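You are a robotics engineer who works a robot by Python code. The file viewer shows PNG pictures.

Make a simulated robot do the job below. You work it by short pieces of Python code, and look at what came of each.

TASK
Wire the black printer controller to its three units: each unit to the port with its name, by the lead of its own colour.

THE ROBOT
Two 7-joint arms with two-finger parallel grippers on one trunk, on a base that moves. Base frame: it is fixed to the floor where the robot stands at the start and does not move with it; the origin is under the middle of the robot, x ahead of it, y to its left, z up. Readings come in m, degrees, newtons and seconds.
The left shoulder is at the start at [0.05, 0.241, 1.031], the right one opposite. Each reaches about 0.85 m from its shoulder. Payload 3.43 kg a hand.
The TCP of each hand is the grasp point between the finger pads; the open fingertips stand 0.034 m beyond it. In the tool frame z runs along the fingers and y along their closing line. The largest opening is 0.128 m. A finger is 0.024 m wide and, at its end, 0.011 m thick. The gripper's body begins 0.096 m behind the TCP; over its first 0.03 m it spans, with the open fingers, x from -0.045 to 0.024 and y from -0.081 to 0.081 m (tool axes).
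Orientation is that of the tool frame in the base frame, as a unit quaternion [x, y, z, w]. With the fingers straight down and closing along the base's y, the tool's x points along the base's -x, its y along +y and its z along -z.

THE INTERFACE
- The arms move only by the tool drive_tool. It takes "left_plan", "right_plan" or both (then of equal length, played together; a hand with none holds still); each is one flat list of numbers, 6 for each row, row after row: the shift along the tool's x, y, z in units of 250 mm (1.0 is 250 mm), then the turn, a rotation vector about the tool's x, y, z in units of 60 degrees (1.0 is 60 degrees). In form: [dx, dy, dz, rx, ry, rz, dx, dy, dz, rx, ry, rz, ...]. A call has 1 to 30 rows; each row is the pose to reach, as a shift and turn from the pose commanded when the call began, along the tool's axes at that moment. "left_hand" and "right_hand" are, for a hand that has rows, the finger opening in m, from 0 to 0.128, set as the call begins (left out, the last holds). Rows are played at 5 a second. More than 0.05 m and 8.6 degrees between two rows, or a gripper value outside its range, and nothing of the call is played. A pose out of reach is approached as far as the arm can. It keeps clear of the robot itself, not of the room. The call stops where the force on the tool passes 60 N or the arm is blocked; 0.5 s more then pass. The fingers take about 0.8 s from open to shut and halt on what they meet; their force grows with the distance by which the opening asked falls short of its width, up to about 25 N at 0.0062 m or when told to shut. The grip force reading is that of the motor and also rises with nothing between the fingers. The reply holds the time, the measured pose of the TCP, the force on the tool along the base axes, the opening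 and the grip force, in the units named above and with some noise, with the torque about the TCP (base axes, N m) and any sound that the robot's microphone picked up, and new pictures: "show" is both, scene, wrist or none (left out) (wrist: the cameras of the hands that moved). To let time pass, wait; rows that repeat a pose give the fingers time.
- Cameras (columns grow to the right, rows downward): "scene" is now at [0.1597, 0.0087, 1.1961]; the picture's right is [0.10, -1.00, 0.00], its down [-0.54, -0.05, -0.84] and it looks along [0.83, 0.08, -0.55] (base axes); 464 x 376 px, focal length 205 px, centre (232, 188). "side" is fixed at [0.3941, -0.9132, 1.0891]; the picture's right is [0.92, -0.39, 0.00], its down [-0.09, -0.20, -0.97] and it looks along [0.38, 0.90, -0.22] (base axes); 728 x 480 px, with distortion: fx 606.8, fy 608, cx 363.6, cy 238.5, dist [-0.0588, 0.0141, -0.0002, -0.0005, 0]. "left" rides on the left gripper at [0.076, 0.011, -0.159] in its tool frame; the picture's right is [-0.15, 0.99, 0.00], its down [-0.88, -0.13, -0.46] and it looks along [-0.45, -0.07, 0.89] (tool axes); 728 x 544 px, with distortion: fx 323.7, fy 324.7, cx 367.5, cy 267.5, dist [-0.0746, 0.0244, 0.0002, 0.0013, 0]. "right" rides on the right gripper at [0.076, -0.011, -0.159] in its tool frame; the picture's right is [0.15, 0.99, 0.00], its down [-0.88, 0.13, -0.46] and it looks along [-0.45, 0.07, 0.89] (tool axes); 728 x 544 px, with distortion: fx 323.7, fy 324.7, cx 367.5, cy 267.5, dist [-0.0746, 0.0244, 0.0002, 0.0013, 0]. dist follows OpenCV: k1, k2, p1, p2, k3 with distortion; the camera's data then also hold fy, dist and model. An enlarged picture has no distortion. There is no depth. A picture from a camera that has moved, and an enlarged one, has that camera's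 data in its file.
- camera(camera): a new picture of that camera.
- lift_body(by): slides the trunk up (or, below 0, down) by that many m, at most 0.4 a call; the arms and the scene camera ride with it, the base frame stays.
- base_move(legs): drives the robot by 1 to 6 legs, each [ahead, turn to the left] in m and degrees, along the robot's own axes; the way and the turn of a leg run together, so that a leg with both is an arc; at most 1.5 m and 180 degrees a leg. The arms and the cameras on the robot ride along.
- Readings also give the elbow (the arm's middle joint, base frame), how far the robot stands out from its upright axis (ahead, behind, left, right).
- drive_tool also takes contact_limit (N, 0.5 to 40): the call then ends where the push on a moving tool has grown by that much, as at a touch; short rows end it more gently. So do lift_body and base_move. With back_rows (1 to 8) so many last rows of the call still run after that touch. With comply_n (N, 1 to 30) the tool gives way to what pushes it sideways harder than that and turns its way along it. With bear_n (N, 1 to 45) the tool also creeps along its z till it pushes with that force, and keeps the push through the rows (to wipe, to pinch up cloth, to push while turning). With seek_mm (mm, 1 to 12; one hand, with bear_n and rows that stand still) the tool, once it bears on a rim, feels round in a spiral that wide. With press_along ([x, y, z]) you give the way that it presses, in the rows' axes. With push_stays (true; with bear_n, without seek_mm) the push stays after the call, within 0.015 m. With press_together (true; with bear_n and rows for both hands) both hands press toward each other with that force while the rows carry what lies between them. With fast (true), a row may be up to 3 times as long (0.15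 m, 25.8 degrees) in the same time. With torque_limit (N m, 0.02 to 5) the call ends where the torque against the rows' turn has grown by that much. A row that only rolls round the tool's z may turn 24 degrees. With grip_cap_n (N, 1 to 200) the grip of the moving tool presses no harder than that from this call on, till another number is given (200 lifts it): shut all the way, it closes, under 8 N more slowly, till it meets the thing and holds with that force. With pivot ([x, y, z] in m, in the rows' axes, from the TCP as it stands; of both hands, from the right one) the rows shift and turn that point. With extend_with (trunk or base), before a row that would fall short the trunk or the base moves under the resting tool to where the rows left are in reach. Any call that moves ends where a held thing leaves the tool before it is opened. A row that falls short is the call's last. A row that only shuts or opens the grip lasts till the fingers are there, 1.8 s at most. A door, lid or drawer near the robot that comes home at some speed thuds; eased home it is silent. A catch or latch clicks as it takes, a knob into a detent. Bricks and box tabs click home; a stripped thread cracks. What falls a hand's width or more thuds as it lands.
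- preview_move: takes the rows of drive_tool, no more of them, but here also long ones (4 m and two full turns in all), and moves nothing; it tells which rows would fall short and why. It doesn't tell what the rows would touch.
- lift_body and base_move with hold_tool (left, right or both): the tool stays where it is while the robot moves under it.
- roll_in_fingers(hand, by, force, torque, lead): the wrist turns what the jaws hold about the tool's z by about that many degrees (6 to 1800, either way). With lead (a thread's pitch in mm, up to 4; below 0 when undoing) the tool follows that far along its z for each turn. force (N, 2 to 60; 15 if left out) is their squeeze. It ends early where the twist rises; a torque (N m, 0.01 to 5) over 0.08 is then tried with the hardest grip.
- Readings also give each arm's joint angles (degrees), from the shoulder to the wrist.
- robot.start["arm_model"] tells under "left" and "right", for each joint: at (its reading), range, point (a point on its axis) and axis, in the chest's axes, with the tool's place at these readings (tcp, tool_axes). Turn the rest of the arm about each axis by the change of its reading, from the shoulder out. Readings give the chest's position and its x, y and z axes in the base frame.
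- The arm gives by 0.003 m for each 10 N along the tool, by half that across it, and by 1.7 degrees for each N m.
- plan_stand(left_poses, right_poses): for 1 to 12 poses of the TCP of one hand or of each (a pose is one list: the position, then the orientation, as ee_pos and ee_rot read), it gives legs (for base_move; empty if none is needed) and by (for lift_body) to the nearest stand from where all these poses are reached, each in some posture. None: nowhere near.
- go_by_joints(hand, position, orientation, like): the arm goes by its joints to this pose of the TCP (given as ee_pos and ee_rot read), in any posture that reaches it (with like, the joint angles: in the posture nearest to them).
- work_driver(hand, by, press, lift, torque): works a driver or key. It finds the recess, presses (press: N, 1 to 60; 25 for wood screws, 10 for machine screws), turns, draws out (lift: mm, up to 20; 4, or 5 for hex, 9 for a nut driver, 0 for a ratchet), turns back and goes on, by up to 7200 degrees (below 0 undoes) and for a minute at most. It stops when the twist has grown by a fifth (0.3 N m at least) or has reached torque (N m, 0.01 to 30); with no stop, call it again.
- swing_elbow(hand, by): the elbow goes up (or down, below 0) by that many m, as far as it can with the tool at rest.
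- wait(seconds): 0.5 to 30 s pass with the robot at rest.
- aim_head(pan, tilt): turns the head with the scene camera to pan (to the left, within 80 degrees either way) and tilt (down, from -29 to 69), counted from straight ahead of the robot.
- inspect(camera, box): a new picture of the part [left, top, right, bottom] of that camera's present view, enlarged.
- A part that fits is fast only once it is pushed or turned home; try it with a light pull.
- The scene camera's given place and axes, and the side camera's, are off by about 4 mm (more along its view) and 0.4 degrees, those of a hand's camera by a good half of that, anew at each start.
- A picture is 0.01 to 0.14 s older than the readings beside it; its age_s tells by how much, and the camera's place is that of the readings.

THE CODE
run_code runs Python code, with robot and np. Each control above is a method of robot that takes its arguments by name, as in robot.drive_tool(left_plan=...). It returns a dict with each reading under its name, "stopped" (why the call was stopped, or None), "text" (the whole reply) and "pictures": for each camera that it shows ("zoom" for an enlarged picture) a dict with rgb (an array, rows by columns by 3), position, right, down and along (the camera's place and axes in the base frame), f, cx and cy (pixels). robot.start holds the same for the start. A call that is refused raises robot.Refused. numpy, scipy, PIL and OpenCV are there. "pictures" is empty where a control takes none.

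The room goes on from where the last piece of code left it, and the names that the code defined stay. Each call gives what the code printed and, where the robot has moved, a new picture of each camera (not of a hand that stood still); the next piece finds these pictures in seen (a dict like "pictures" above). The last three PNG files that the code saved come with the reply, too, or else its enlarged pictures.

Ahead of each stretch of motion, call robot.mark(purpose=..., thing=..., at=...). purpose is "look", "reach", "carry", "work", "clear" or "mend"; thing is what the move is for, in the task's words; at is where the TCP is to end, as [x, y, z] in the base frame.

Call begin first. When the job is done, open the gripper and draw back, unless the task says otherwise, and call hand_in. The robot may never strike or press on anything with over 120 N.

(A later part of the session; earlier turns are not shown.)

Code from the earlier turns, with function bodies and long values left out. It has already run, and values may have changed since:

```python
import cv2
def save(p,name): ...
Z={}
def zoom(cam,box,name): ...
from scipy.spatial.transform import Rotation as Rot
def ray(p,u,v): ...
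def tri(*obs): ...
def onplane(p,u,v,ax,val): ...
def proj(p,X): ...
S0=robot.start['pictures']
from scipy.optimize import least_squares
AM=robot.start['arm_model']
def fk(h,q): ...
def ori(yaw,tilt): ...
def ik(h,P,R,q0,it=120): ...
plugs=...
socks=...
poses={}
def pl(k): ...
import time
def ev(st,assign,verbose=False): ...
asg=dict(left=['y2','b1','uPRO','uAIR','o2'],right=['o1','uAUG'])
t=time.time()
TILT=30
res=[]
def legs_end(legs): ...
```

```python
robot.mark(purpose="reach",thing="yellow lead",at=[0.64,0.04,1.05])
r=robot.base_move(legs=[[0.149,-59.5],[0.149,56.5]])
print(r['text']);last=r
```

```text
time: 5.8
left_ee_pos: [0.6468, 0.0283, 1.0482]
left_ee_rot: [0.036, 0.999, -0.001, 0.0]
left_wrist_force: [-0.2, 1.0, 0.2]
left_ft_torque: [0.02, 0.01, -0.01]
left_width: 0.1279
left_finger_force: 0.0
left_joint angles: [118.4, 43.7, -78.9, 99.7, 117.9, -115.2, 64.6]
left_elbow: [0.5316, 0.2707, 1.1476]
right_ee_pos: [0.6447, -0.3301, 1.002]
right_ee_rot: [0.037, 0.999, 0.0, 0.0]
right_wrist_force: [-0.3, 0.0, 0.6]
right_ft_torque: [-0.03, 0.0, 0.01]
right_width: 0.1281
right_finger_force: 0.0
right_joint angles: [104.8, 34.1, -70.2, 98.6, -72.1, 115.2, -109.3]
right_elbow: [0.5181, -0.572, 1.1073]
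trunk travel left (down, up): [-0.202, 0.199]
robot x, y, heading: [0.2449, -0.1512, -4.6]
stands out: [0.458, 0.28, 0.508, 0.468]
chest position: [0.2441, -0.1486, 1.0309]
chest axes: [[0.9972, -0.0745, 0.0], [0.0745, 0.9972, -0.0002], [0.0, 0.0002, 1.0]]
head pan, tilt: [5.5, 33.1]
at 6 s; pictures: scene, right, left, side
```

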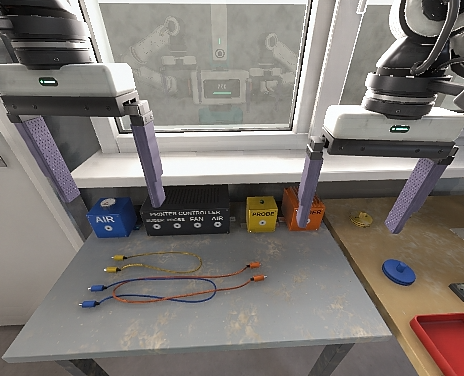

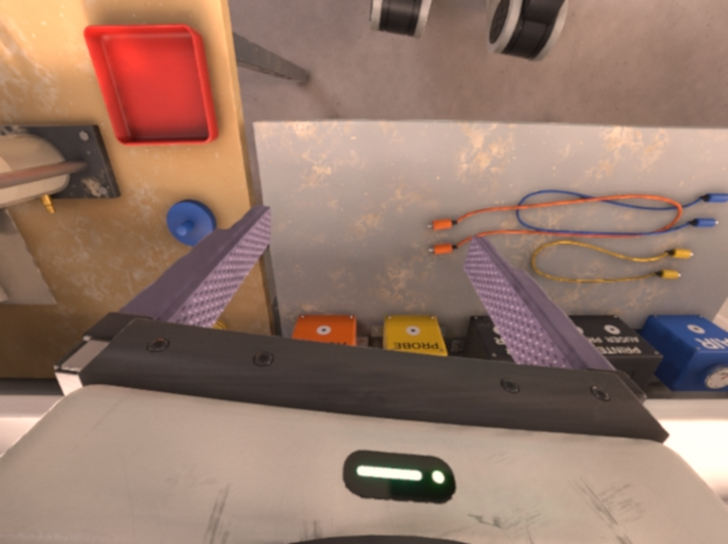

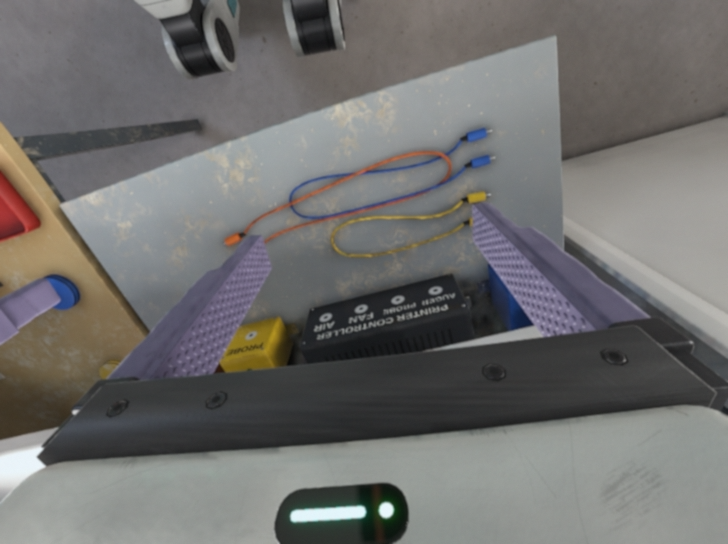

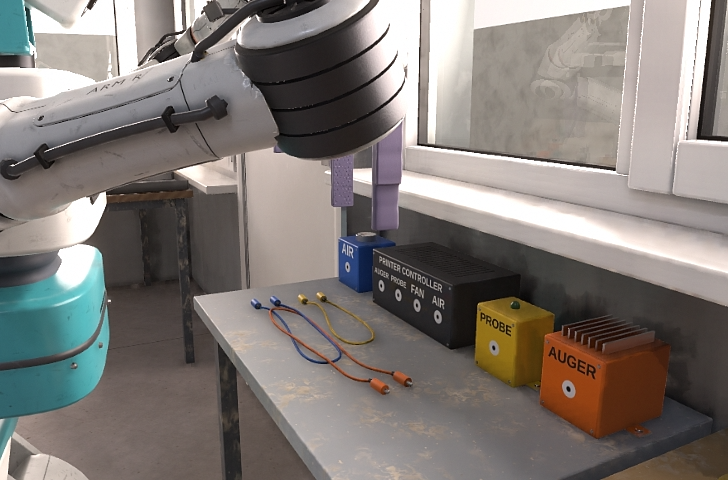

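```python
SZ=dict(scene=(464,376),side=(728,480),left=(728,544),right=(728,544))
def zoom_at(cam,X,half,base=None):
    p=base if base is not None else robot.camera(camera=cam)['pictures'][cam]
    d=(np.array(X)-p['position'])@p['along']
    if d<0.03: return None
    u,v=proj(p,X);W,H=SZ[cam]
    if not(3<u<W-3 and 3<v<H-3): return None
    w=max(W/6,2*half*p['f']/d*W/H);h=w*H/W
    l=min(max(0,u-w/2),W-w);t=min(max(0,v-h/2),H-h)
    z=robot.inspect(camera=cam,box=[int(l),int(t),int(l+w),int(t+h)])['pictures']['zoom'];z['cam']=cam
    return z
NRM=np.array([np.cos(np.radians(4.3)),np.sin(np.radians(4.3)),0]);TAN=np.array([-NRM[1],NRM[0],0]);UP=np.array([0,0,1.])
def find_ring(z,X,R=0.011,r=0.0035,search=0.012):
    # template match of the projected ring
    c=proj(z,X);d=(np.array(X)-z['position'])@z['along'];s=z['f']/d
    n=int(R*1.6*s)+3;ss=4
    T=np.zeros((2*n+1,2*n+1),np.float32);big=np.zeros(((2*n+1)*ss,)*2,np.uint8);mk=big.copy()
    def poly(rr): return np.round(np.array([((proj(z,X+rr*(np.cos(a)*TAN+np.sin(a)*UP))-c+n+0.5)*ss-0.5) for a in np.linspace(0,2*np.pi,48)])*16).astype(np.int32)
    cv2.fillPoly(big,[poly(R)],255,shift=4);cv2.fillPoly(big,[poly(r)],0,shift=4);cv2.fillPoly(mk,[poly(R*1.35)],255,shift=4)
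    T=cv2.resize(big,(2*n+1,)*2,interpolation=cv2.INTER_AREA).astype(np.float32);M=(cv2.resize(mk,(2*n+1,)*2,interpolation=cv2.INTER_AREA)>128).astype(np.float32)
    g=z['rgb'].min(2).astype(np.float32);g=cv2.copyMakeBorder(g,n,n,n,n,cv2.BORDER_REPLICATE)
    m=cv2.matchTemplate(g,T,cv2.TM_CCOEFF_NORMED,mask=M);m[~np.isfinite(m)]=-1
    yy,xx=np.mgrid[:m.shape[0],:m.shape[1]];m2=np.where(np.hypot(xx-c[0],yy-c[1])<search*s,m,-1)
    y,x=np.unravel_index(m2.argmax(),m.shape)
    try:
        dx=0.5*(m[y,x-1]-m[y,x+1])/(m[y,x-1]-2*m[y,x]+m[y,x+1]);dy=0.5*(m[y-1,x]-m[y+1,x])/(m[y-1,x]-2*m[y,x]+m[y+1,x])
    except Exception: dx=dy=0
    return np.array([x+dx,y+dy]),m[y,x]
def cmask(rgb,col):
    hsv=cv2.cvtColor(cv2.GaussianBlur(rgb,(0,0),1),cv2.COLOR_RGB2HSV).astype(int);H,S,V=hsv[...,0],hsv[...,1],hsv[...,2]
    if col=='y': return (H>17)&(H<35)&(S>115)&(V>35)
    if col=='o': return ((H<15)|(H>176))&(S>135)&(V>45)
    if col=='b': return (H>100)&(H<125)&(S>70)&(V>30)
def find_plug(z,X,col):
    c=proj(z,X);d=(np.array(X)-z['position'])@z['along'];s=z['f']/d
    m=cmask(z['rgb'],col).astype(np.uint8);k=int(0.0075*s)|1
    mo=cv2.morphologyEx(m,cv2.MORPH_OPEN,cv2.getStructuringElement(cv2.MORPH_ELLIPSE,(k,k)))
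    n,lab,st,cen=cv2.connectedComponentsWithStats(mo)
    if n<2: return None,0
    i=1+np.argmin(np.linalg.norm(cen[1:]-c,axis=1))
    if np.linalg.norm(cen[i]-c)>0.018*s: return None,0
    k2=int(0.004*s)|1
    mm=(cv2.dilate((lab==i).astype(np.uint8),np.ones((k2,k2),np.uint8))&m)
    hull=cv2.convexHull(np.argwhere(mm)[:,::-1].astype(np.int32));M=cv2.moments(hull)
    z['hull']=hull
    return np.array([M['m10']/M['m00'],M['m01']/M['m00']]),M['m00']/s/s*1e6
def tile(z,uv,label,size=150,half=None):
    im=z['rgb'].copy();h=half or 70
    if 'hull' in z: cv2.polylines(im,[z['hull']],True,(0,255,0),1)
    cv2.drawMarker(im,tuple(int(round(a)) for a in uv),(255,0,0),cv2.MARKER_CROSS,9,1)
    t=cv2.getRectSubPix(im,(2*h,2*h),tuple(float(a) for a in uv));t=cv2.resize(t,(size,size))
    cv2.putText(t,label,(2,12),cv2.FONT_HERSHEY_SIMPLEX,0.4,(0,255,255),1);return t
def montage(ts,nc,name):
    while len(ts)%nc: ts.append(np.zeros_like(ts[0]))
    save(np.vstack([np.hstack(ts[i:i+nc]) for i in range(0,len(ts),nc)]),name)
socks['cFAN']=[0.8752,-0.0311,0.7455]
OB=[];ts=[];tp=[]
for cam in('scene','side','left','right'):
    base=robot.camera(camera=cam)['pictures'][cam]
    for k,X in socks.items():
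        z=zoom_at(cam,X,0.03,base)
        if z is None: continue
        uv,sc=find_ring(z,np.array(X));ts.append(tile(z,uv,f'{cam} {k} {sc:.2f}'))
        if sc>0.8: OB.append((cam,k,z,uv))
    if cam=='side': continue
    for k,(X,_) in plugs.items():
        z=zoom_at(cam,X,0.03,base)
        if z is None: continue
        uv,ar=find_plug(z,np.array(X),k[0])
        if uv is None: continue
        tp.append(tile(z,uv,f'{cam} {k} {ar:.0f}',half=100));OB.append((cam,k,z,uv))
montage(ts,7,'m1.png');montage(tp,6,'m2.png')
```

```text
at 6 s; pictures: m1.png, m2.png
```

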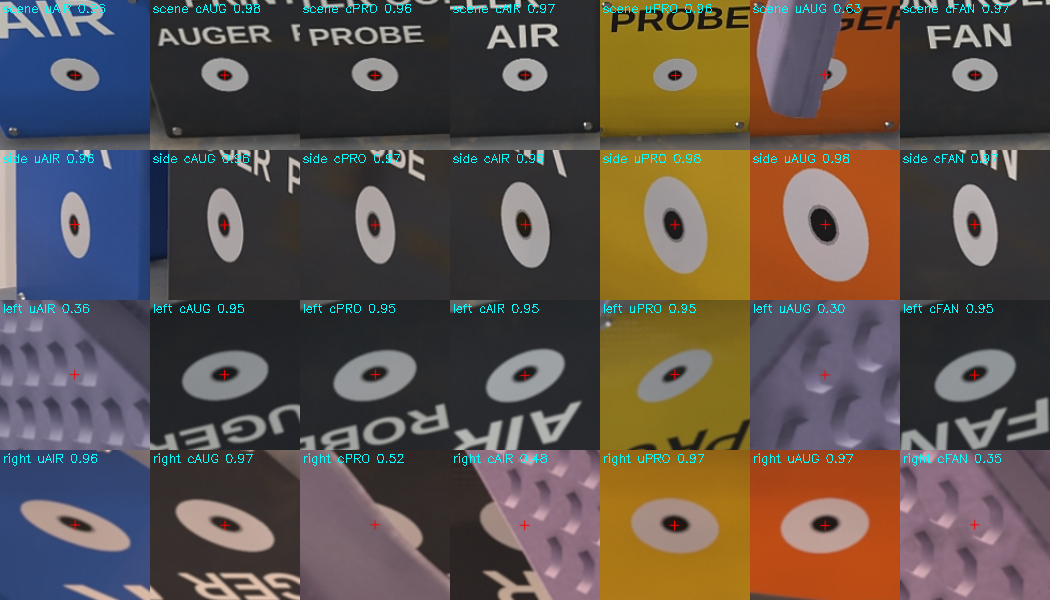

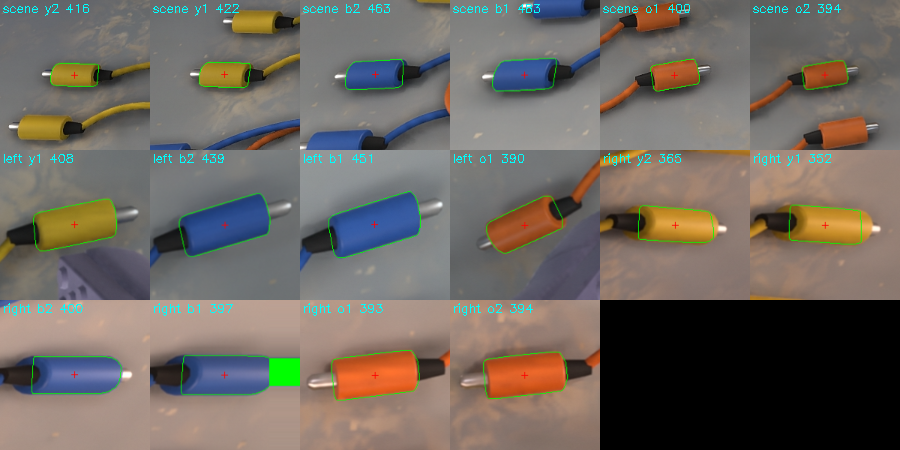

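```python
OB=[o for o in OB if not(o[0]=='right' and o[1] in('y1','y2','b1','b2'))]
for nm,cam,ks in[('s3','scene',['uAIR','cAUG','cPRO']),('s4','scene',['cFAN','cAIR']),('s5','scene',['uAUG'])]:
    for k in ks:
        uv,sc=find_ring(Z[nm],np.array(socks[k]));OB.append((cam,k,Z[nm],uv))
for nm,cam,ks in[('s2','scene',['y1','y2','b1','b2']),('l1','left',['y1','b1','b2']),('r1','right',['o1'])]:
    for k in ks:
        uv,ar=find_plug(Z[nm],np.array(plugs[k][0]),k[0]);print(nm,k,uv,ar);OB.append((cam,k,Z[nm],uv))
CAMS=['scene','side','left','right'];COR={c:np.zeros(6) for c in CAMS}
def corr(z,cam=None,c=None):
    c=COR[cam or z['cam']] if c is None else c
    A=np.column_stack([z['right'],z['down'],z['along']]);B=A@Rot.from_rotvec(c[3:]).as_matrix()
    o=dict(z);o['position']=z['position']+A@c[:3];o['right'],o['down'],o['along']=B.T;return o
PT={k:np.array(v) for k,v in socks.items()};PT.update({k:np.array(v[0]) for k,v in plugs.items()})
def bundle(verbose=True):
    ks=sorted({o[1] for o in OB})
    def f(v):
        C={c:v[6*i:6*i+6] for i,c in enumerate(CAMS)};P={k:v[24+3*i:27+3*i] for i,k in enumerate(ks)};r=[]
        for cam,k,z,uv in OB:
            zz=corr(z,c=C[cam]);d=(P[k]-zz['position'])@zz['along'];r+=list((proj(zz,P[k])-uv)*d/z['f']/(0.0003+0.0006*d))
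        for c in CAMS:
            s=1 if c in('scene','side') else .55
            r+=list(C[c][:3]/(np.array([.0025,.0025,.004])*s))+list(C[c][3:]/(np.radians(.28)*s))
        return np.array(r)
    v0=np.r_[np.concatenate([COR[c] for c in CAMS]),np.concatenate([PT[k] for k in ks])]
    s=least_squares(f,v0,loss='soft_l1',f_scale=2,x_scale=0.001);v=s.x;sd=np.sqrt(np.diag(np.linalg.inv(s.jac.T@s.jac)))
    for i,c in enumerate(CAMS): COR[c]=v[6*i:6*i+6]
    for i,k in enumerate(ks): PT[k]=v[24+3*i:27+3*i]
    if verbose:
        print('rms',np.sqrt((s.fun**2).mean()),'max',np.abs(s.fun).max())
        for c in CAMS: print(c,np.round(COR[c][:3]*1000,1),np.round(np.degrees(COR[c][3:]),2))
        for i,k in enumerate(ks): print(k,PT[k],np.round(sd[24+3*i:27+3*i]*1000,1))
bundle()
```

```text
s2 y1 [123.4534 155.2632] 372.884670839513
s2 y2 [137.3228 117.4207] 365.52306209980657
s2 b1 [ 74.1808 259.5071] 380.4089022107035
s2 b2 [ 86.4687 212.1345] 381.71207996929417
l1 y1 [613.8066 302.8161] 386.4558059415436
l1 b1 [605.1322 155.6501] 409.58575721989007
l1 b2 [620.5391 218.8974] 412.4179922793626
r1 o1 [ 85.1546 284.7807] 401.66731965386134
rms 0.4312624482643002 max 2.6112112288242044
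scene [ 1.1 -1.1 -5.1] [-0.16 -0.05  0.22]
side [ 1.  -1.   0.1] [ 0.07  0.16 -0.14]
left [ 0.3 -1.   5.7] [-0.04  0.17 -0.22]
right [-0.2  0.7 -1.6] [-0.08 -0.03 -0.02]
b1 [0.6464 0.1907 0.7082] [1.7 1.6 2.1]
b2 [0.6851 0.1934 0.7084] [1.7 1.6 2.1]
cAIR [ 0.8823 -0.0959  0.745 ] [1.7 1.5 2.1]
cAUG [0.8693 0.0959 0.7452] [1.8 1.6 2.1]
cFAN [ 0.8779 -0.0319  0.7451] [1.8 1.5 2.1]
cPRO [0.8736 0.032  0.7451] [1.8 1.6 2.1]
o1 [ 0.7213 -0.215   0.7081] [1.6 1.3 2. ]
o2 [ 0.7605 -0.2071  0.7076] [1.9 1.4 2.8]
uAIR [0.8591 0.2445 0.7455] [2.  1.9 2.3]
uAUG [ 0.9021 -0.3848  0.7444] [1.9 1.4 2.2]
uPRO [ 0.8923 -0.2396  0.7445] [1.7 1.4 2.1]
y1 [0.7385 0.1833 0.7082] [1.8 1.6 2.2]
y2 [0.7773 0.183  0.7081] [2.4 1.9 2.7]
at 6 s; pictures: none, as the robot has not moved
```

```python
from scipy.interpolate import PchipInterpolator
FY=3.9
NRM=np.array([np.cos(np.radians(FY)),np.sin(np.radians(FY)),0]);TAN=np.array([-NRM[1],NRM[0],0])
def meas(r,h): return np.array(r[h+'_ee_pos']),Rot.from_quat(r[h+'_ee_rot']).as_matrix()
CMD={h:meas(last,h) for h in('left','right')}
def path(h,wps,step=0.035,rstep=7.0,n=None):
    P0,R0=CMD[h];Ps=[P0]+[np.array(w[0]) for w in wps];Rs=[R0]+[w[1] for w in wps]
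    rv=[Rot.from_matrix(R0.T@R).as_rotvec() for R in Rs]
    d=[max(np.linalg.norm(Ps[i+1]-Ps[i])/step,np.degrees(Rot.from_matrix(Rs[i].T@Rs[i+1]).magnitude())/rstep,1e-3) for i in range(len(wps))]
    s=np.r_[0,np.cumsum(d)];f=PchipInterpolator(s,np.hstack([Ps,rv]))
    N=n or max(2,int(np.ceil(s[-1]))+1)
    while True:
        w=np.ones(N)
        if N>3: w[0]=w[-1]=0.5
        v=f(np.cumsum(w)/w.sum()*s[-1]);a=np.vstack([np.r_[P0,0,0,0],v])
        ok=np.linalg.norm(np.diff(a[:,:3],axis=0),axis=1).max()<0.048 and max(np.degrees((Rot.from_rotvec(a[i,3:]).inv()*Rot.from_rotvec(a[i+1,3:])).magnitude()) for i in range(N))<8.4
        if ok or n: break
        N+=1
    return np.hstack([(v[:,:3]-P0)@R0/0.25,np.degrees(v[:,3:])/60])
def flat(a): return [float(x) for x in np.ravel(a)]
def brief(r,h):
    print(h,'t',r['time'],'stop:',r['stopped'],'| pos',np.array(r[h+'_ee_pos']),'F',r[h+'_wrist_force'],'w',r[h+'_width'],'g',r[h+'_finger_force'],'q',r[h+'_joint angles'])
def drive(plans,widths={},**kw):
    global last
    a={h+'_plan':flat(p) for h,p in plans.items()};a.update({h+'_hand':w for h,w in widths.items()})
    r=robot.drive_tool(**a,**kw);last=r
    for h,p in plans.items():
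        P0,R0=CMD[h];e=np.array(p)[-1];tg=(P0+R0@e[:3]*0.25,R0@Rot.from_rotvec(np.radians(e[3:]*60)).as_matrix())
        m=meas(r,h);err=m[0]-tg[0];ang=np.degrees(Rot.from_matrix(m[1].T@tg[1]).magnitude())
        CMD[h]=tg if(r['stopped'] is None and 'bear_n' not in kw and 'comply_n' not in kw) else m
        brief(r,h);print('   err mm',np.round(err*1000,1),'deg',round(ang,2))
    return r
def go(h,wps,w=None,step=0.035,rstep=7.0,**kw):
    return drive({h:path(h,wps,step,rstep)},{} if w is None else {h:w},**kw)
def prev(plans): print(robot.preview_move(**{h+'_plan':flat(p) for h,p in plans.items()})['text'])
def grasp_pose(c,yaw,roll=0,d=0.0015,back=0.001):
    # tool axis meets the plug's axis 'back' behind the body's middle, d from the fingertip
    p=np.array([np.cos(np.radians(yaw)),np.sin(np.radians(yaw)),0])
    R=Rot.from_rotvec(p*np.radians(roll)).as_matrix()@ori(yaw,TILT)
    return np.array(c)-back*p-(0.034-d)*R[:,2],R
Pg,Rg=grasp_pose(PT['y2'],93.9,roll=-3);print(Pg,Rg)
pL=path('left',[(Pg+[-0.005,-0.005,0.05],Rg)])
pR=path('right',[([0.52,-0.48,0.98],ori(-40,10))],n=len(pL))
print(len(pL));prev(dict(left=pL,right=pR))
print(robot.camera(camera='left').keys())
```

```text
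[0.777  0.1657 0.7362] [[ 0.085  -0.9963  0.0112]
 [-0.8622 -0.0679  0.5019]
 [-0.4993 -0.0523 -0.8648]]
16
every row is in reach
dict_keys(['stopped', 'text', 'taken', 'pictures'])
at 6 s; pictures: scene, side
```

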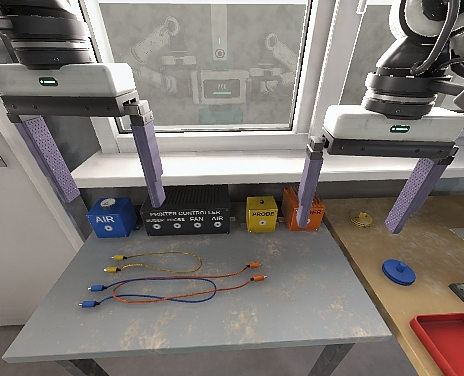

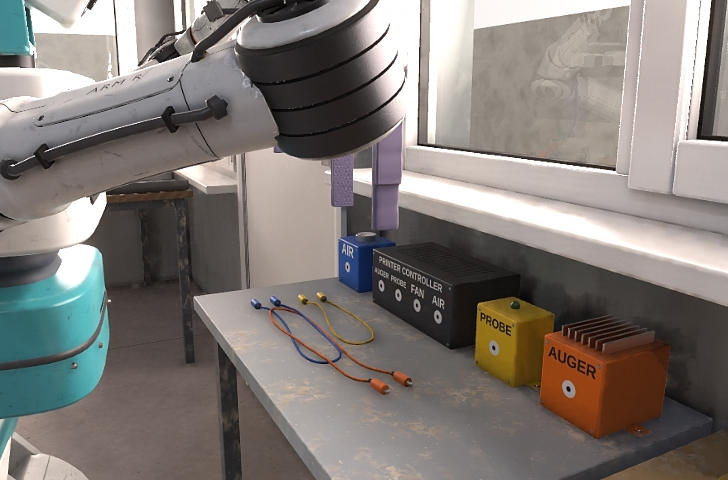

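```python
O=PT['cPRO'].copy();O[2]=0
def W(X): X=np.array(X)-O;return np.stack([X@NRM,X@TAN,X@UP],-1)
def Wi(n,t,z): return O+n*NRM+t*TAN+z*UP
print({k:np.round(W(v),4) for k,v in PT.items()})
print('sill',W(tri((corr(Z['s6'],'scene'),69,197),(corr(Z['d6'],'side'),91,155))[0]),W(tri((corr(Z['s6'],'scene'),75,243),(corr(Z['d6'],'side'),93,235))[0]))
OBST=dict(sill=([-0.042,-1,0.918],[0.2,0.24,0.951]),ctrl=([0,-0.165,0.7],[0.15,0.102,0.81]),air=([0,0.165,0.7],[0.1,0.26,0.81]),pro=([0,-0.32,0.7],[0.1,-0.225,0.81]),aug=([0,-0.47,0.7],[0.11,-0.365,0.82]),win=([0.08,-1,0.95],[0.3,1,2]))
def boxpts(lo,hi,n=(4,9,4)): return np.stack(np.meshgrid(*[np.linspace(a,b,k) for a,b,k in zip(lo,hi,n)]),-1).reshape(-1,3)
HP=dict(body=(boxpts([-0.024,-0.083,-0.146],[0.024,0.083,-0.096]),0),block=(boxpts([-0.045,-0.04,-0.136],[-0.02,0.04,-0.096]),0),neck=(np.array([[0,0,-0.16],[0,0,-0.19]]),0.04),wrist=(np.array([[0,0,-0.236]]),0.065))
def clear(h,rows):
    P0,R0=CMD[h];best={}
    for i,e in enumerate(rows):
        P=P0+R0@e[:3]*0.25;R=R0@Rot.from_rotvec(np.radians(e[3:]*60)).as_matrix()
        for pn,(pts,rad) in HP.items():
            X=W(P+pts@R.T)
            for on,(lo,hi) in OBST.items():
                d=np.linalg.norm(np.maximum(0,np.maximum(np.array(lo)-X,X-np.array(hi))),axis=1).min()-rad
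                if d<best.get((pn,on),(0.05,))[0]: best[(pn,on)]=(round(float(d),3),i)
    print('clearances',best,'of',len(rows))
Pg,Rg=grasp_pose(PT['y2'],77)
Ppre=Pg-0.04*Rg[:,2]-0.015*NRM
pL=path('left',[(Ppre,Rg)]);clear('left',pL);clear('left',path('left',[(Ppre,Rg),(Pg,Rg)],step=0.01))
zoom('scene',[290,0,464,140],'s7')
```

```text
{'uAIR': array([0.    , 0.2129, 0.7455]), 'cAUG': array([0.    , 0.0641, 0.7452]), 'cPRO': array([0.    , 0.    , 0.7451]), 'cAIR': array([-0.0001, -0.1282,  0.745 ]), 'uPRO': array([ 0.0002, -0.2723,  0.7445]), 'uAUG': array([ 0.0001, -0.4178,  0.7444]), 'cFAN': array([-0.0001, -0.064 ,  0.7451]), 'y2': array([-0.0858,  0.1572,  0.7081]), 'y1': array([-0.1245,  0.1602,  0.7082]), 'b2': array([-0.1771,  0.1739,  0.7084]), 'b1': array([-0.2159,  0.1737,  0.7082]), 'o1': array([-0.1688, -0.2361,  0.7081]), 'o2': array([-0.1291, -0.2309,  0.7076])}
sill [-0.04    0.2355  0.9498] [-0.0393  0.2365  0.9218]
clearances {('body', 'sill'): (0.01, 13), ('block', 'sill'): (0.04, 13), ('wrist', 'sill'): (0.042, 13)} of 14
clearances {('body', 'sill'): (0.009, 31), ('block', 'sill'): (0.038, 33), ('wrist', 'sill'): (0.018, 37), ('neck', 'sill'): (0.038, 37), ('body', 'ctrl'): (0.027, 37)} of 38
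s7 (376, 464, 3) {'position': array([ 0.4039, -0.1518,  1.1961]), 'right': array([ 0.0216, -0.9998,  0.0002]), 'down': array([-0.5454, -0.0119, -0.8381]), 'along': array([ 0.8379,  0.018 , -0.5456]), 'f': 545.7, 'cx': -154.7, 'cy': 501.3, 'age_s': 0.112}
at 6 s; pictures: s7.png
```

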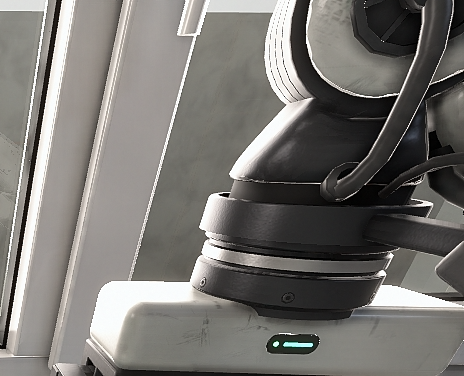

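```python
Ppre=Pg-0.04*Rg[:,2]-0.028*NRM
pL=path('left',[(Ppre,Rg)]);clear('left',pL)
pR=path('right',[([0.52,-0.48,0.98],ori(-40,10))],n=len(pL))
robot.mark(purpose="reach",thing="yellow lead's plug",at=flat(Pg))
r=drive(dict(left=pL,right=pR),dict(left=0.032,right=0.032))
```

```text
clearances {('body', 'sill'): (0.02, 13)} of 14
left t 9.1 stop: None | pos [0.7415 0.1451 0.7716] F [-0.7, 0.1, 0.2] w 0.0321 g 0.1 q [102.3, 43.2, -116.2, 103.2, 75.2, -94.2, 141.0]
   err mm [0.5 0.3 0.7] deg 0.46
right t 9.1 stop: None | pos [ 0.52   -0.4811  0.9813] F [-0.5, -0.3, -0.2] w 0.0323 g 0.0 q [128.2, 73.1, -87.6, 131.5, -64.8, 111.7, -82.6]
   err mm [ 0.  -1.1  1.3] deg 0.45
at 9 s; pictures: scene, right, left, side
```

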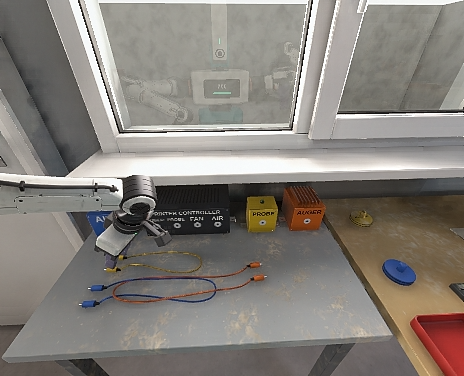

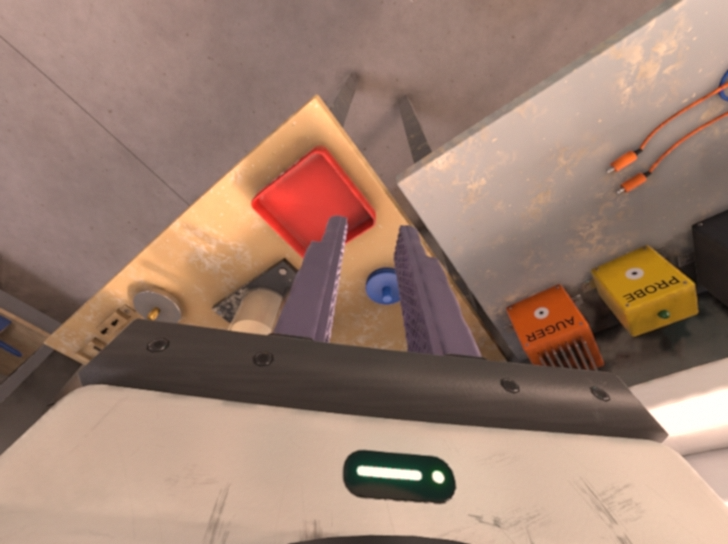

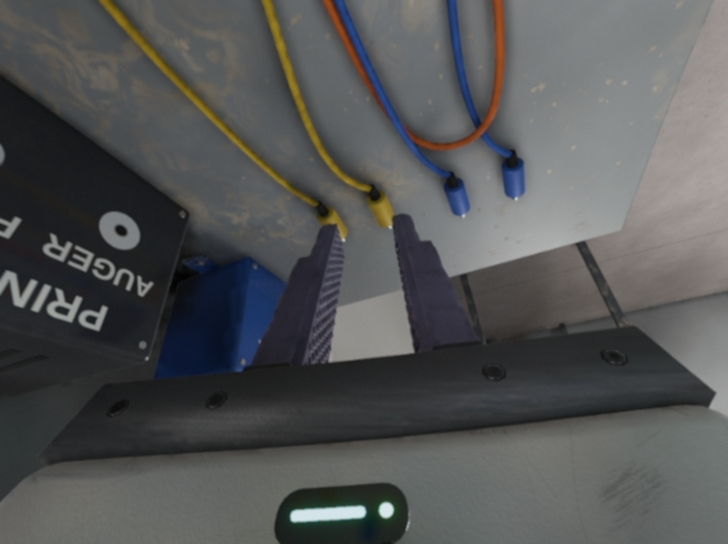

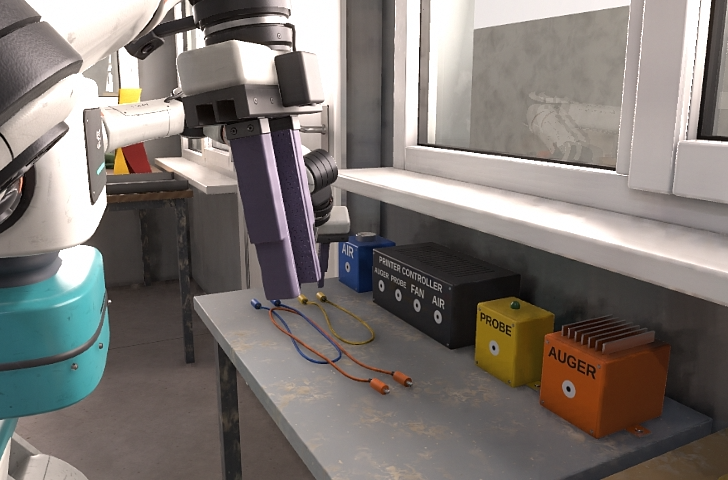

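```python
PR,PLn=0.008,0.026
def cyl(c,p,a,b,ra,rb=None):
    rb=ra if rb is None else rb
    e1=np.cross(p,UP);e1/=np.linalg.norm(e1);e2=np.cross(p,e1);an=np.linspace(0,2*np.pi,32,endpoint=False)
    ring=np.outer(np.cos(an),e1)+np.outer(np.sin(an),e2)
    return np.vstack([c+a*p+ra*ring,c+b*p+rb*ring])
def projs(z,Xs):
    q=Xs-z['position'];d=q@z['along']
    return np.stack([z['cx']+z['f']*(q@z['right'])/d,z['cy']+z['f']*(q@z['down'])/d],-1)
def pdir(yaw,pitch=0): y,p=np.radians([yaw,pitch]);return np.array([np.cos(y)*np.cos(p),np.sin(y)*np.cos(p),np.sin(p)])
def hull(z,Xs): return cv2.convexHull(projs(z,Xs).astype(np.float32))[:,0]
def draw_plug(im,z,c,p):
    for Xs,col in((cyl(c,p,-PLn/2,PLn/2,PR),(0,255,0)),(cyl(c,p,PLn/2,PLn/2+0.0095,0.0025),(255,0,255)),(cyl(c,p,-PLn/2-0.009,-PLn/2,0.0027,0.004),(0,255,255))):
        cv2.polylines(im,[np.round(hull(z,Xs)*16).astype(np.int32)],True,col,1,cv2.LINE_AA,4)
def draw_fingers(im,z,r,h):
    P,R=meas(r,h);w=r[h+'_width']/2
    for s in(-1,1):
        pts=np.array([[0.012,s*w,0],[0.012,s*w,0.034],[-0.012,s*w,0.034],[-0.012,s*w,0],[-0.012,s*w,0.034],[0.012,s*w,0.034],[0.012,s*(w+0.011),0.034]])
        cv2.polylines(im,[np.round(projs(z,P+pts@R.T)*16).astype(np.int32)],False,(255,60,60),1,cv2.LINE_AA,4)
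def match_plug(z,c,p,col,search=0.012):
    zc=corr(z);uv=proj(zc,c);s=z['f']/((c-zc['position'])@zc['along']);n=int(0.024*s)
    def fill(Xs):
        im=np.zeros((2*n+1,)*2,np.uint8);cv2.fillPoly(im,[np.round((hull(zc,Xs)-uv+n)*16).astype(np.int32)],255,cv2.LINE_AA,4);return im.astype(np.float32)/255
    T=fill(cyl(c,p,-PLn/2,PLn/2,PR));M=((fill(cyl(c,p,-PLn/2-.003,PLn/2+.003,PR+.003))>.5)&(fill(cyl(c,p,-PLn/2-0.014,-PLn/2,0.005))<.5)).astype(np.float32)
    g=cv2.GaussianBlur(cmask(z['rgb'],col).astype(np.float32),(0,0),1.5);g=cv2.copyMakeBorder(g,n,n,n,n,cv2.BORDER_CONSTANT)
    m=1-cv2.matchTemplate(g,T,cv2.TM_SQDIFF,mask=M)/M.sum()
    yy,xx=np.mgrid[:m.shape[0],:m.shape[1]];m2=np.where(np.hypot(xx-uv[0],yy-uv[1])<search*s,m,-1)
    w=np.maximum(0,m2-(m2.max()-0.01));return np.array([(w*xx).sum(),(w*yy).sum()])/w.sum(),m2.max()
def add_obs(cam,ks,thr=0.88):
    base=robot.camera(camera=cam)['pictures'][cam];ts=[]
    for k in ks:
        z=zoom_at(cam,PT[k],0.028,base)
        if z is None: continue
        uv,sc=find_ring(corr(z),PT[k],R=0.0115) if k in socks else match_plug(z,PT[k],pdir(plugs[k][1]),k[0])
        s=z['f']/((PT[k]-z['position'])@z['along'])
        print(cam,k,round(float(sc),2),'off mm',np.round((uv-proj(corr(z),PT[k]))/s*1000,1))
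        if sc>thr: OB.append((cam,k,z,uv))
add_obs('left',['b1','b2','y1','cAUG']);add_obs('right',['uAUG','uPRO','o1','o2']);bundle()
z=zoom('left',[300,160,430,257],'l2');z['cam']='left';zc=corr(z);im=z['rgb'].copy()
for k in('y1','y2'): draw_plug(im,zc,PT[k],pdir(93.9))
draw_fingers(im,zc,last,'left');save(im,'l2.png')
z=zoom('right',[305,180,435,277],'r2');z['cam']='right';im=z['rgb'].copy();draw_fingers(im,corr(z),last,'right');save(im,'r2.png')
```

```text
left b1 0.91 off mm [-0.1 -3.8]
left b2 0.92 off mm [-0.8 -3.6]
left y1 0.89 off mm [-1.5 -3.5]
left cAUG 0.97 off mm [-2.4 -1.5]
right uAUG 0.96 off mm [-0.8  0.7]
right uPRO 0.96 off mm [-1.1  0.8]
right o1 0.91 off mm [-1.1  0.7]
right o2 0.91 off mm [-0.7  0.7]
rms 0.5226896650343285 max 3.6132044414776736
scene [ 1.8  0.5 -3.7] [-0.1   0.03  0.21]
side [ 1.5 -0.3 -2. ] [ 0.06  0.17 -0.09]
left [ 0.1 -0.5  7.9] [-0.02  0.04 -0.16]
right [-0.9  0.8 -1.9] [-0.01 -0.11 -0.01]
b1 [0.6475 0.1891 0.706 ] [0.6 0.7 1.3]
b2 [0.6863 0.1919 0.7061] [0.6 0.7 1.3]
cAIR [ 0.8824 -0.0975  0.7441] [1.  0.8 1.5]
cAUG [0.869  0.0942 0.7449] [1.  0.8 1.4]
cFAN [ 0.8781 -0.0336  0.7442] [1.  0.8 1.5]
cPRO [0.8738 0.0302 0.7442] [1.1 0.8 1.5]
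o1 [ 0.7214 -0.2164  0.707 ] [0.8 0.6 1.5]
o2 [ 0.7604 -0.2085  0.7069] [1.1 0.7 1.8]
uAIR [0.8587 0.2419 0.7453] [1.2 1.2 1.6]
uAUG [ 0.9024 -0.3866  0.7434] [1.3 0.7 1.6]
uPRO [ 0.8926 -0.2412  0.7434] [0.9 0.7 1.4]
y1 [0.7399 0.1817 0.7058] [0.6 0.8 1.3]
y2 [0.7781 0.1812 0.7066] [1.8 1.3 2.2]
l2 (543, 728, 3) {'position': array([0.6978, 0.0058, 0.8709]), 'right': array([-0.9357,  0.3454,  0.0715]), 'down': array([0.2434, 0.4856, 0.8396]), 'along': array([ 0.2553,  0.8031, -0.5384]), 'f': 1792.1, 'cx': 378.5, 'cy': 600.6, 'age_s': 0.091}
r2 (543, 728, 3) {'position': array([ 0.4336, -0.424 ,  1.1249]), 'right': array([ 0.5285,  0.8487, -0.0213]), 'down': array([ 0.6846, -0.4112,  0.6018]), 'along': array([ 0.502 , -0.3326, -0.7984]), 'f': 1798.0, 'cx': 350.4, 'cy': 489.1, 'age_s': 0.124}
at 9 s; pictures: l2.png, r2.png
```

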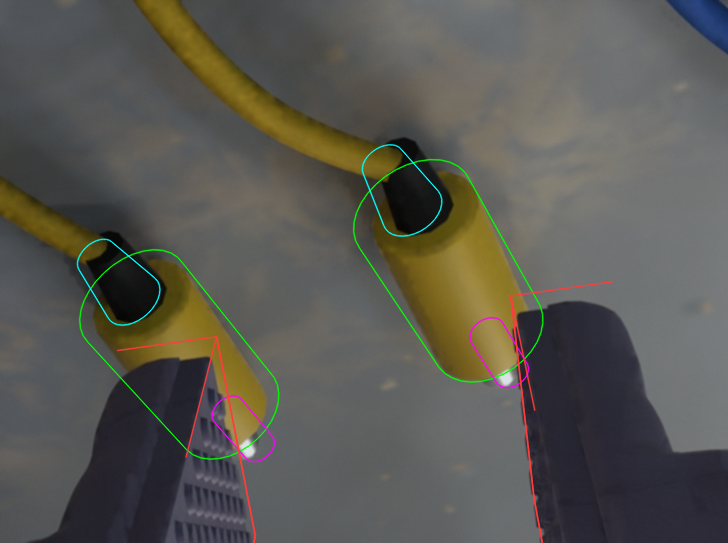

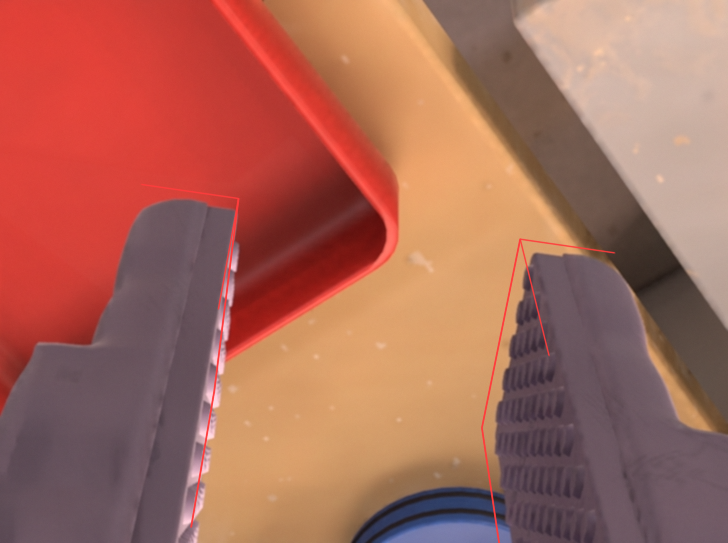

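```python
PR=0.007;TAB=0.6995
def grasp_pose(c,yaw,back=0.001,dz=0.0):
    R=ori(yaw,TILT);tip=np.array(c)-back*pdir(yaw);tip[2]=TAB+0.006+dz
    return tip-0.034*R[:,2],R
Pg,Rg=grasp_pose(PT['y2']+0.0005*NRM,78);print(Pg)
pL=path('left',[(Pg-0.018*Rg[:,2],Rg),(Pg,Rg)],step=0.012);clear('left',pL)
r=drive(dict(left=pL),contact_limit=3)
z=zoom('left',[300,160,430,257],'l2');zoom('side',[270,260,391,340],'d3')
```

```text
[0.7749 0.1636 0.7349]
clearances {('body', 'sill'): (0.015, 0), ('block', 'sill'): (0.031, 2), ('wrist', 'sill'): (0.015, 5), ('neck', 'sill'): (0.035, 4), ('body', 'ctrl'): (0.024, 5)} of 6
left t 11.8 stop: None | pos [0.7753 0.1632 0.7345] F [-1.1, -0.8, 0.0] w 0.0314 g 0.0 q [96.9, 41.2, -116.7, 92.8, 72.4, -89.1, 136.3]
   err mm [ 0.4 -0.4 -0.4] deg 0.27
l2 (543, 728, 3) {'position': array([0.7334, 0.0233, 0.8347]), 'right': array([-0.9411,  0.3299,  0.0743]), 'down': array([0.238 , 0.4902, 0.8385]), 'along': array([ 0.2402,  0.8068, -0.5399]), 'f': 1792.1, 'cx': 378.5, 'cy': 600.6, 'age_s': 0.12}
d3 (479, 728, 3) {'position': array([ 0.3941, -0.9132,  1.0891]), 'right': array([ 0.9188, -0.3947,  0.    ]), 'down': array([-0.0876, -0.204 , -0.975 ]), 'along': array([ 0.3848,  0.8959, -0.222 ]), 'f': 3627.8, 'cx': 562.3, 'cy': -128.4, 'age_s': 0.117}
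at 12 s; pictures: scene, left, side, l2.png, d3.png
```

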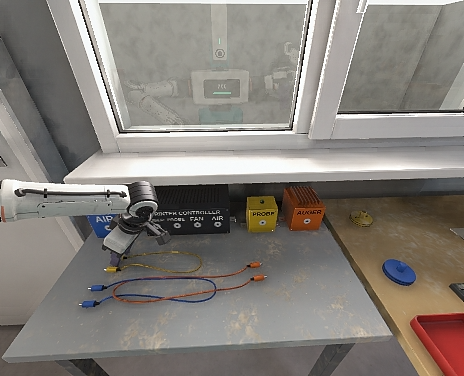

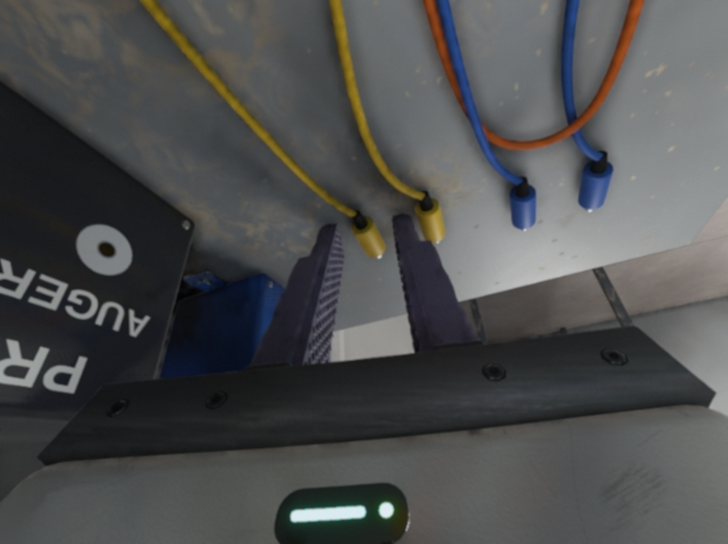

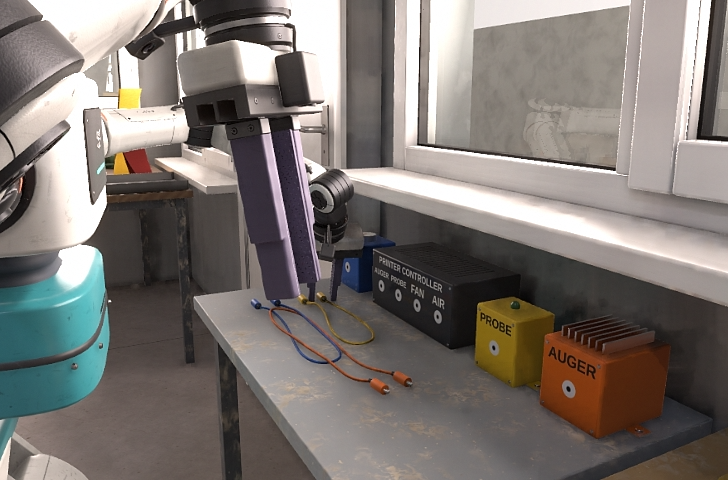

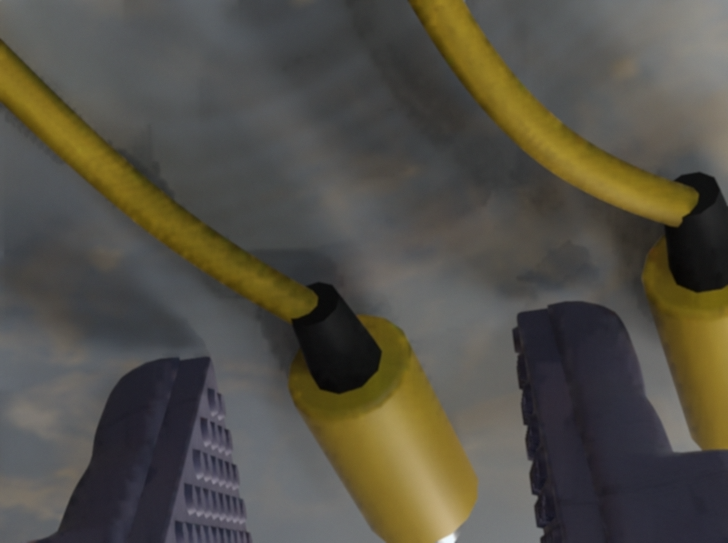

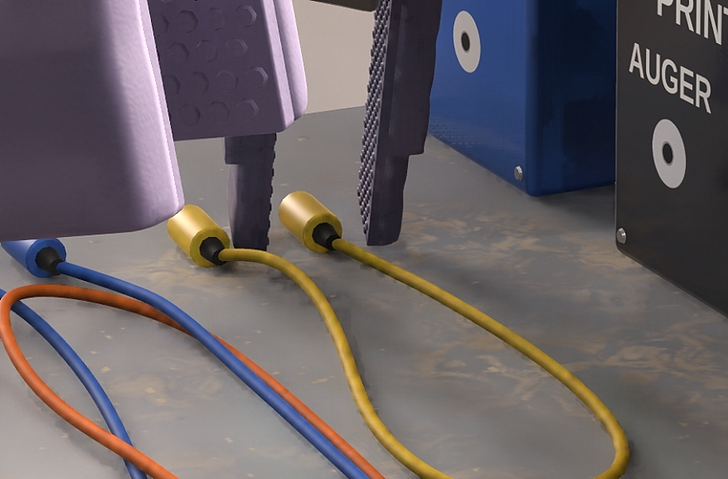

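```python
# redo earlier close matches with the right radius
for i,(cam,k,z,uv) in enumerate(OB):
    if k in plugs:
        z['cam']=cam;uv2,sc=match_plug(z,PT[k],pdir(plugs[k][1]),k[0]);OB[i]=(cam,k,z,uv2)
add_obs('left',['b1','b2','y2','cAUG']);add_obs('side',['y2','o1','o2'],0.85);bundle()
Z['l2']['cam']='left';Z['d3']['cam']='side'
a,b=corr(Z['l2']),corr(Z['d3'])
P,R=meas(last,'left')
for o in[((a,208,357),(b,368,246)),((a,518,312),(b,267,251))]:
    X,e=tri(*o);print(X,e,(X-P)@R)
z=zoom('left',[305,190,435,287],'l2');z['cam']='left';zc=corr(z);im=z['rgb'].copy()
for k in('y1','y2'): draw_plug(im,zc,PT[k],pdir(93.9))
draw_fingers(im,zc,last,'left');save(im,'l2.png')
im=b['rgb'].copy()
for k in('y1','y2'): draw_plug(im,b,PT[k],pdir(93.9))
draw_fingers(im,b,last,'left');save(im,'d3.png')
```

```text
left b1 0.98 off mm [0.7 0.3]
left b2 0.98 off mm [0.8 0.3]
left y2 0.91 off mm [0.3 0. ]
left cAUG 0.91 off mm [1.5 0.7]
side y2 0.87 off mm [0.8 0.5]
side o1 0.91 off mm [-0.2  1. ]
side o2 0.92 off mm [0.  0.7]
rms 0.4905612148962138 max 3.361343340180941
scene [ 1.9 -0.2 -5. ] [-0.15  0.03  0.23]
side [ 1.8 -0.3 -1. ] [ 0.07  0.13 -0.1 ]
left [-0.3 -0.9  7.4] [-0.04  0.05 -0.14]
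right [-1.3  0.7 -2.1] [ 0.01 -0.07 -0.01]
b1 [0.6472 0.1887 0.7064] [0.6 0.6 1.2]
b2 [0.686  0.1915 0.7065] [0.6 0.7 1.2]
cAIR [ 0.8818 -0.0976  0.7447] [1.  0.7 1.4]
cAUG [0.8686 0.094  0.7453] [0.9 0.7 1.3]
cFAN [ 0.8775 -0.0336  0.7448] [1.  0.7 1.5]
cPRO [0.8732 0.0302 0.7448] [1.  0.8 1.5]
o1 [ 0.7213 -0.2161  0.7065] [0.7 0.6 1.3]
o2 [ 0.7603 -0.2083  0.7065] [0.9 0.7 1.4]
uAIR [0.8583 0.2421 0.7457] [1.1 1.1 1.5]
uAUG [ 0.9014 -0.3865  0.7441] [1.2 0.7 1.5]
uPRO [ 0.8919 -0.2413  0.744 ] [0.9 0.7 1.3]
y1 [0.7397 0.1812 0.7061] [0.6 0.8 1.3]
y2 [0.7781 0.1807 0.7066] [0.8 1.  1.4]
[0.7931 0.1673 0.7011] [np.float64(0.1), np.float64(0.1)] [ 0.0102 -0.0165  0.0328]
[0.7597 0.1733 0.7018] [np.float64(0.1), np.float64(0.1)] [0.0108 0.0174 0.0316]
l2 (543, 728, 3) {'position': array([0.7334, 0.0233, 0.8347]), 'right': array([-0.9411,  0.3299,  0.0743]), 'down': array([0.238 , 0.4902, 0.8385]), 'along': array([ 0.2402,  0.8068, -0.5399]), 'f': 1799.2, 'cx': 350.2, 'cy': 433.4, 'age_s': 0.12}
at 12 s; pictures: l2.png, d3.png
```

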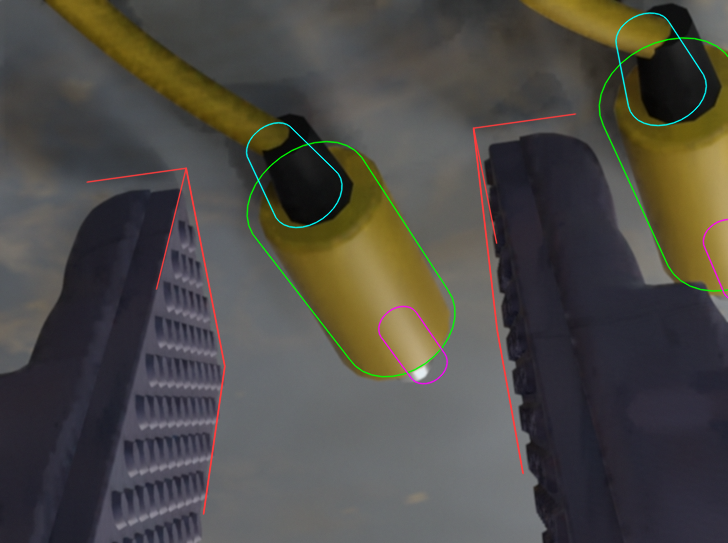

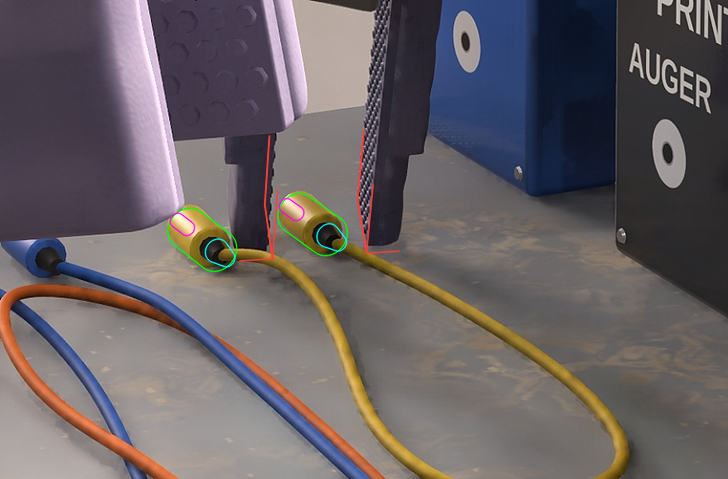

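```python
P,R=CMD['left']
r=go('left',[(P+0.001*pdir(78)-0.0016*UP,R)],contact_limit=2.5)
def hold(h,w,n=2,**kw): return drive({h:np.zeros((n,6))},{h:w},**kw)
if r['left_wrist_force'][2]<4:
    r=hold('left',0.0,1)
    print(r['text'])
z=zoom('left',[305,190,435,287],'l2');zoom('side',[270,260,391,340],'d3')
```

```text
left t 12.8 stop: stopped in row 2 (left hand): the force on the tool changed by as much as was asked; the commanded pose now lies on the row's line, as far along as the tool got | pos [0.7753 0.1635 0.7345] F [-0.5, 0.6, -0.5] w 0.0322 g 0.0 q [96.9, 41.2, -116.6, 92.9, 72.3, -89.2, 136.3]
   err mm [ 0.2 -1.1  1.2] deg 0.27
left t 13.6 stop: None | pos [0.7753 0.1635 0.7345] F [0.0, -0.2, 1.2] w 0.0128 g 25.0 q [96.9, 41.2, -116.6, 92.9, 72.3, -89.2, 136.3]
   err mm [0. 0. 0.] deg 0.0
time: 13.6
left_ee_pos: [0.7753, 0.1635, 0.7345]
left_ee_rot: [-0.607, 0.751, 0.164, 0.203]
left_wrist_force: [0.0, -0.2, 1.2]
left_mean force: [0.35, -0.04, -0.05]
left_ft_torque: [0.0, -0.01, 0.02]
left_width: 0.0128
left_finger_force: 25.0
left_joint angles: [96.9, 41.2, -116.6, 92.9, 72.3, -89.2, 136.3]
left_elbow: [0.5693, 0.26, 1.0526]
right_ee_pos: [0.52, -0.481, 0.9812]
right_ee_rot: [0.343, 0.935, -0.028, 0.082]
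right_wrist_force: [0.1, -0.2, 0.0]
right_mean force: [0.16, 0.1, -0.1]
right_ft_torque: [-0.01, 0.0, 0.0]
right_width: 0.0323
right_finger_force: 0.1
right_joint angles: [128.1, 73.0, -87.7, 131.4, -64.8, 111.7, -82.6]
right_elbow: [0.3387, -0.6887, 1.0969]
left joints allow a turn about the tool's z of: [310.0, -40.0]
trunk travel left (down, up): [-0.202, 0.199]
robot x, y, heading: [0.245, -0.1512, -4.6]
stands out: [0.567, 0.28, 0.505, 0.593]
chest position: [0.2448, -0.149, 1.0317]
chest axes: [[0.9972, -0.0741, 0.0], [0.0741, 0.9972, 0.0], [0.0, 0.0, 1.0]]
head pan, tilt: [5.5, 33.1]
l2 (543, 728, 3) {'position': array([0.7334, 0.0235, 0.8347]), 'right': array([-0.9411,  0.33  ,  0.0745]), 'down': array([0.2382, 0.4902, 0.8384]), 'along': array([ 0.2402,  0.8068, -0.5399]), 'f': 1799.2, 'cx': 350.2, 'cy': 433.4, 'age_s': 0.112}
d3 (479, 728, 3) {'position': array([ 0.3941, -0.9132,  1.0891]), 'right': array([ 0.9188, -0.3947,  0.    ]), 'down': array([-0.0876, -0.204 , -0.975 ]), 'along': array([ 0.3848,  0.8959, -0.222 ]), 'f': 3627.8, 'cx': 562.3, 'cy': -128.4, 'age_s': 0.109}
at 14 s; pictures: scene, left, side, l2.png, d3.png
```

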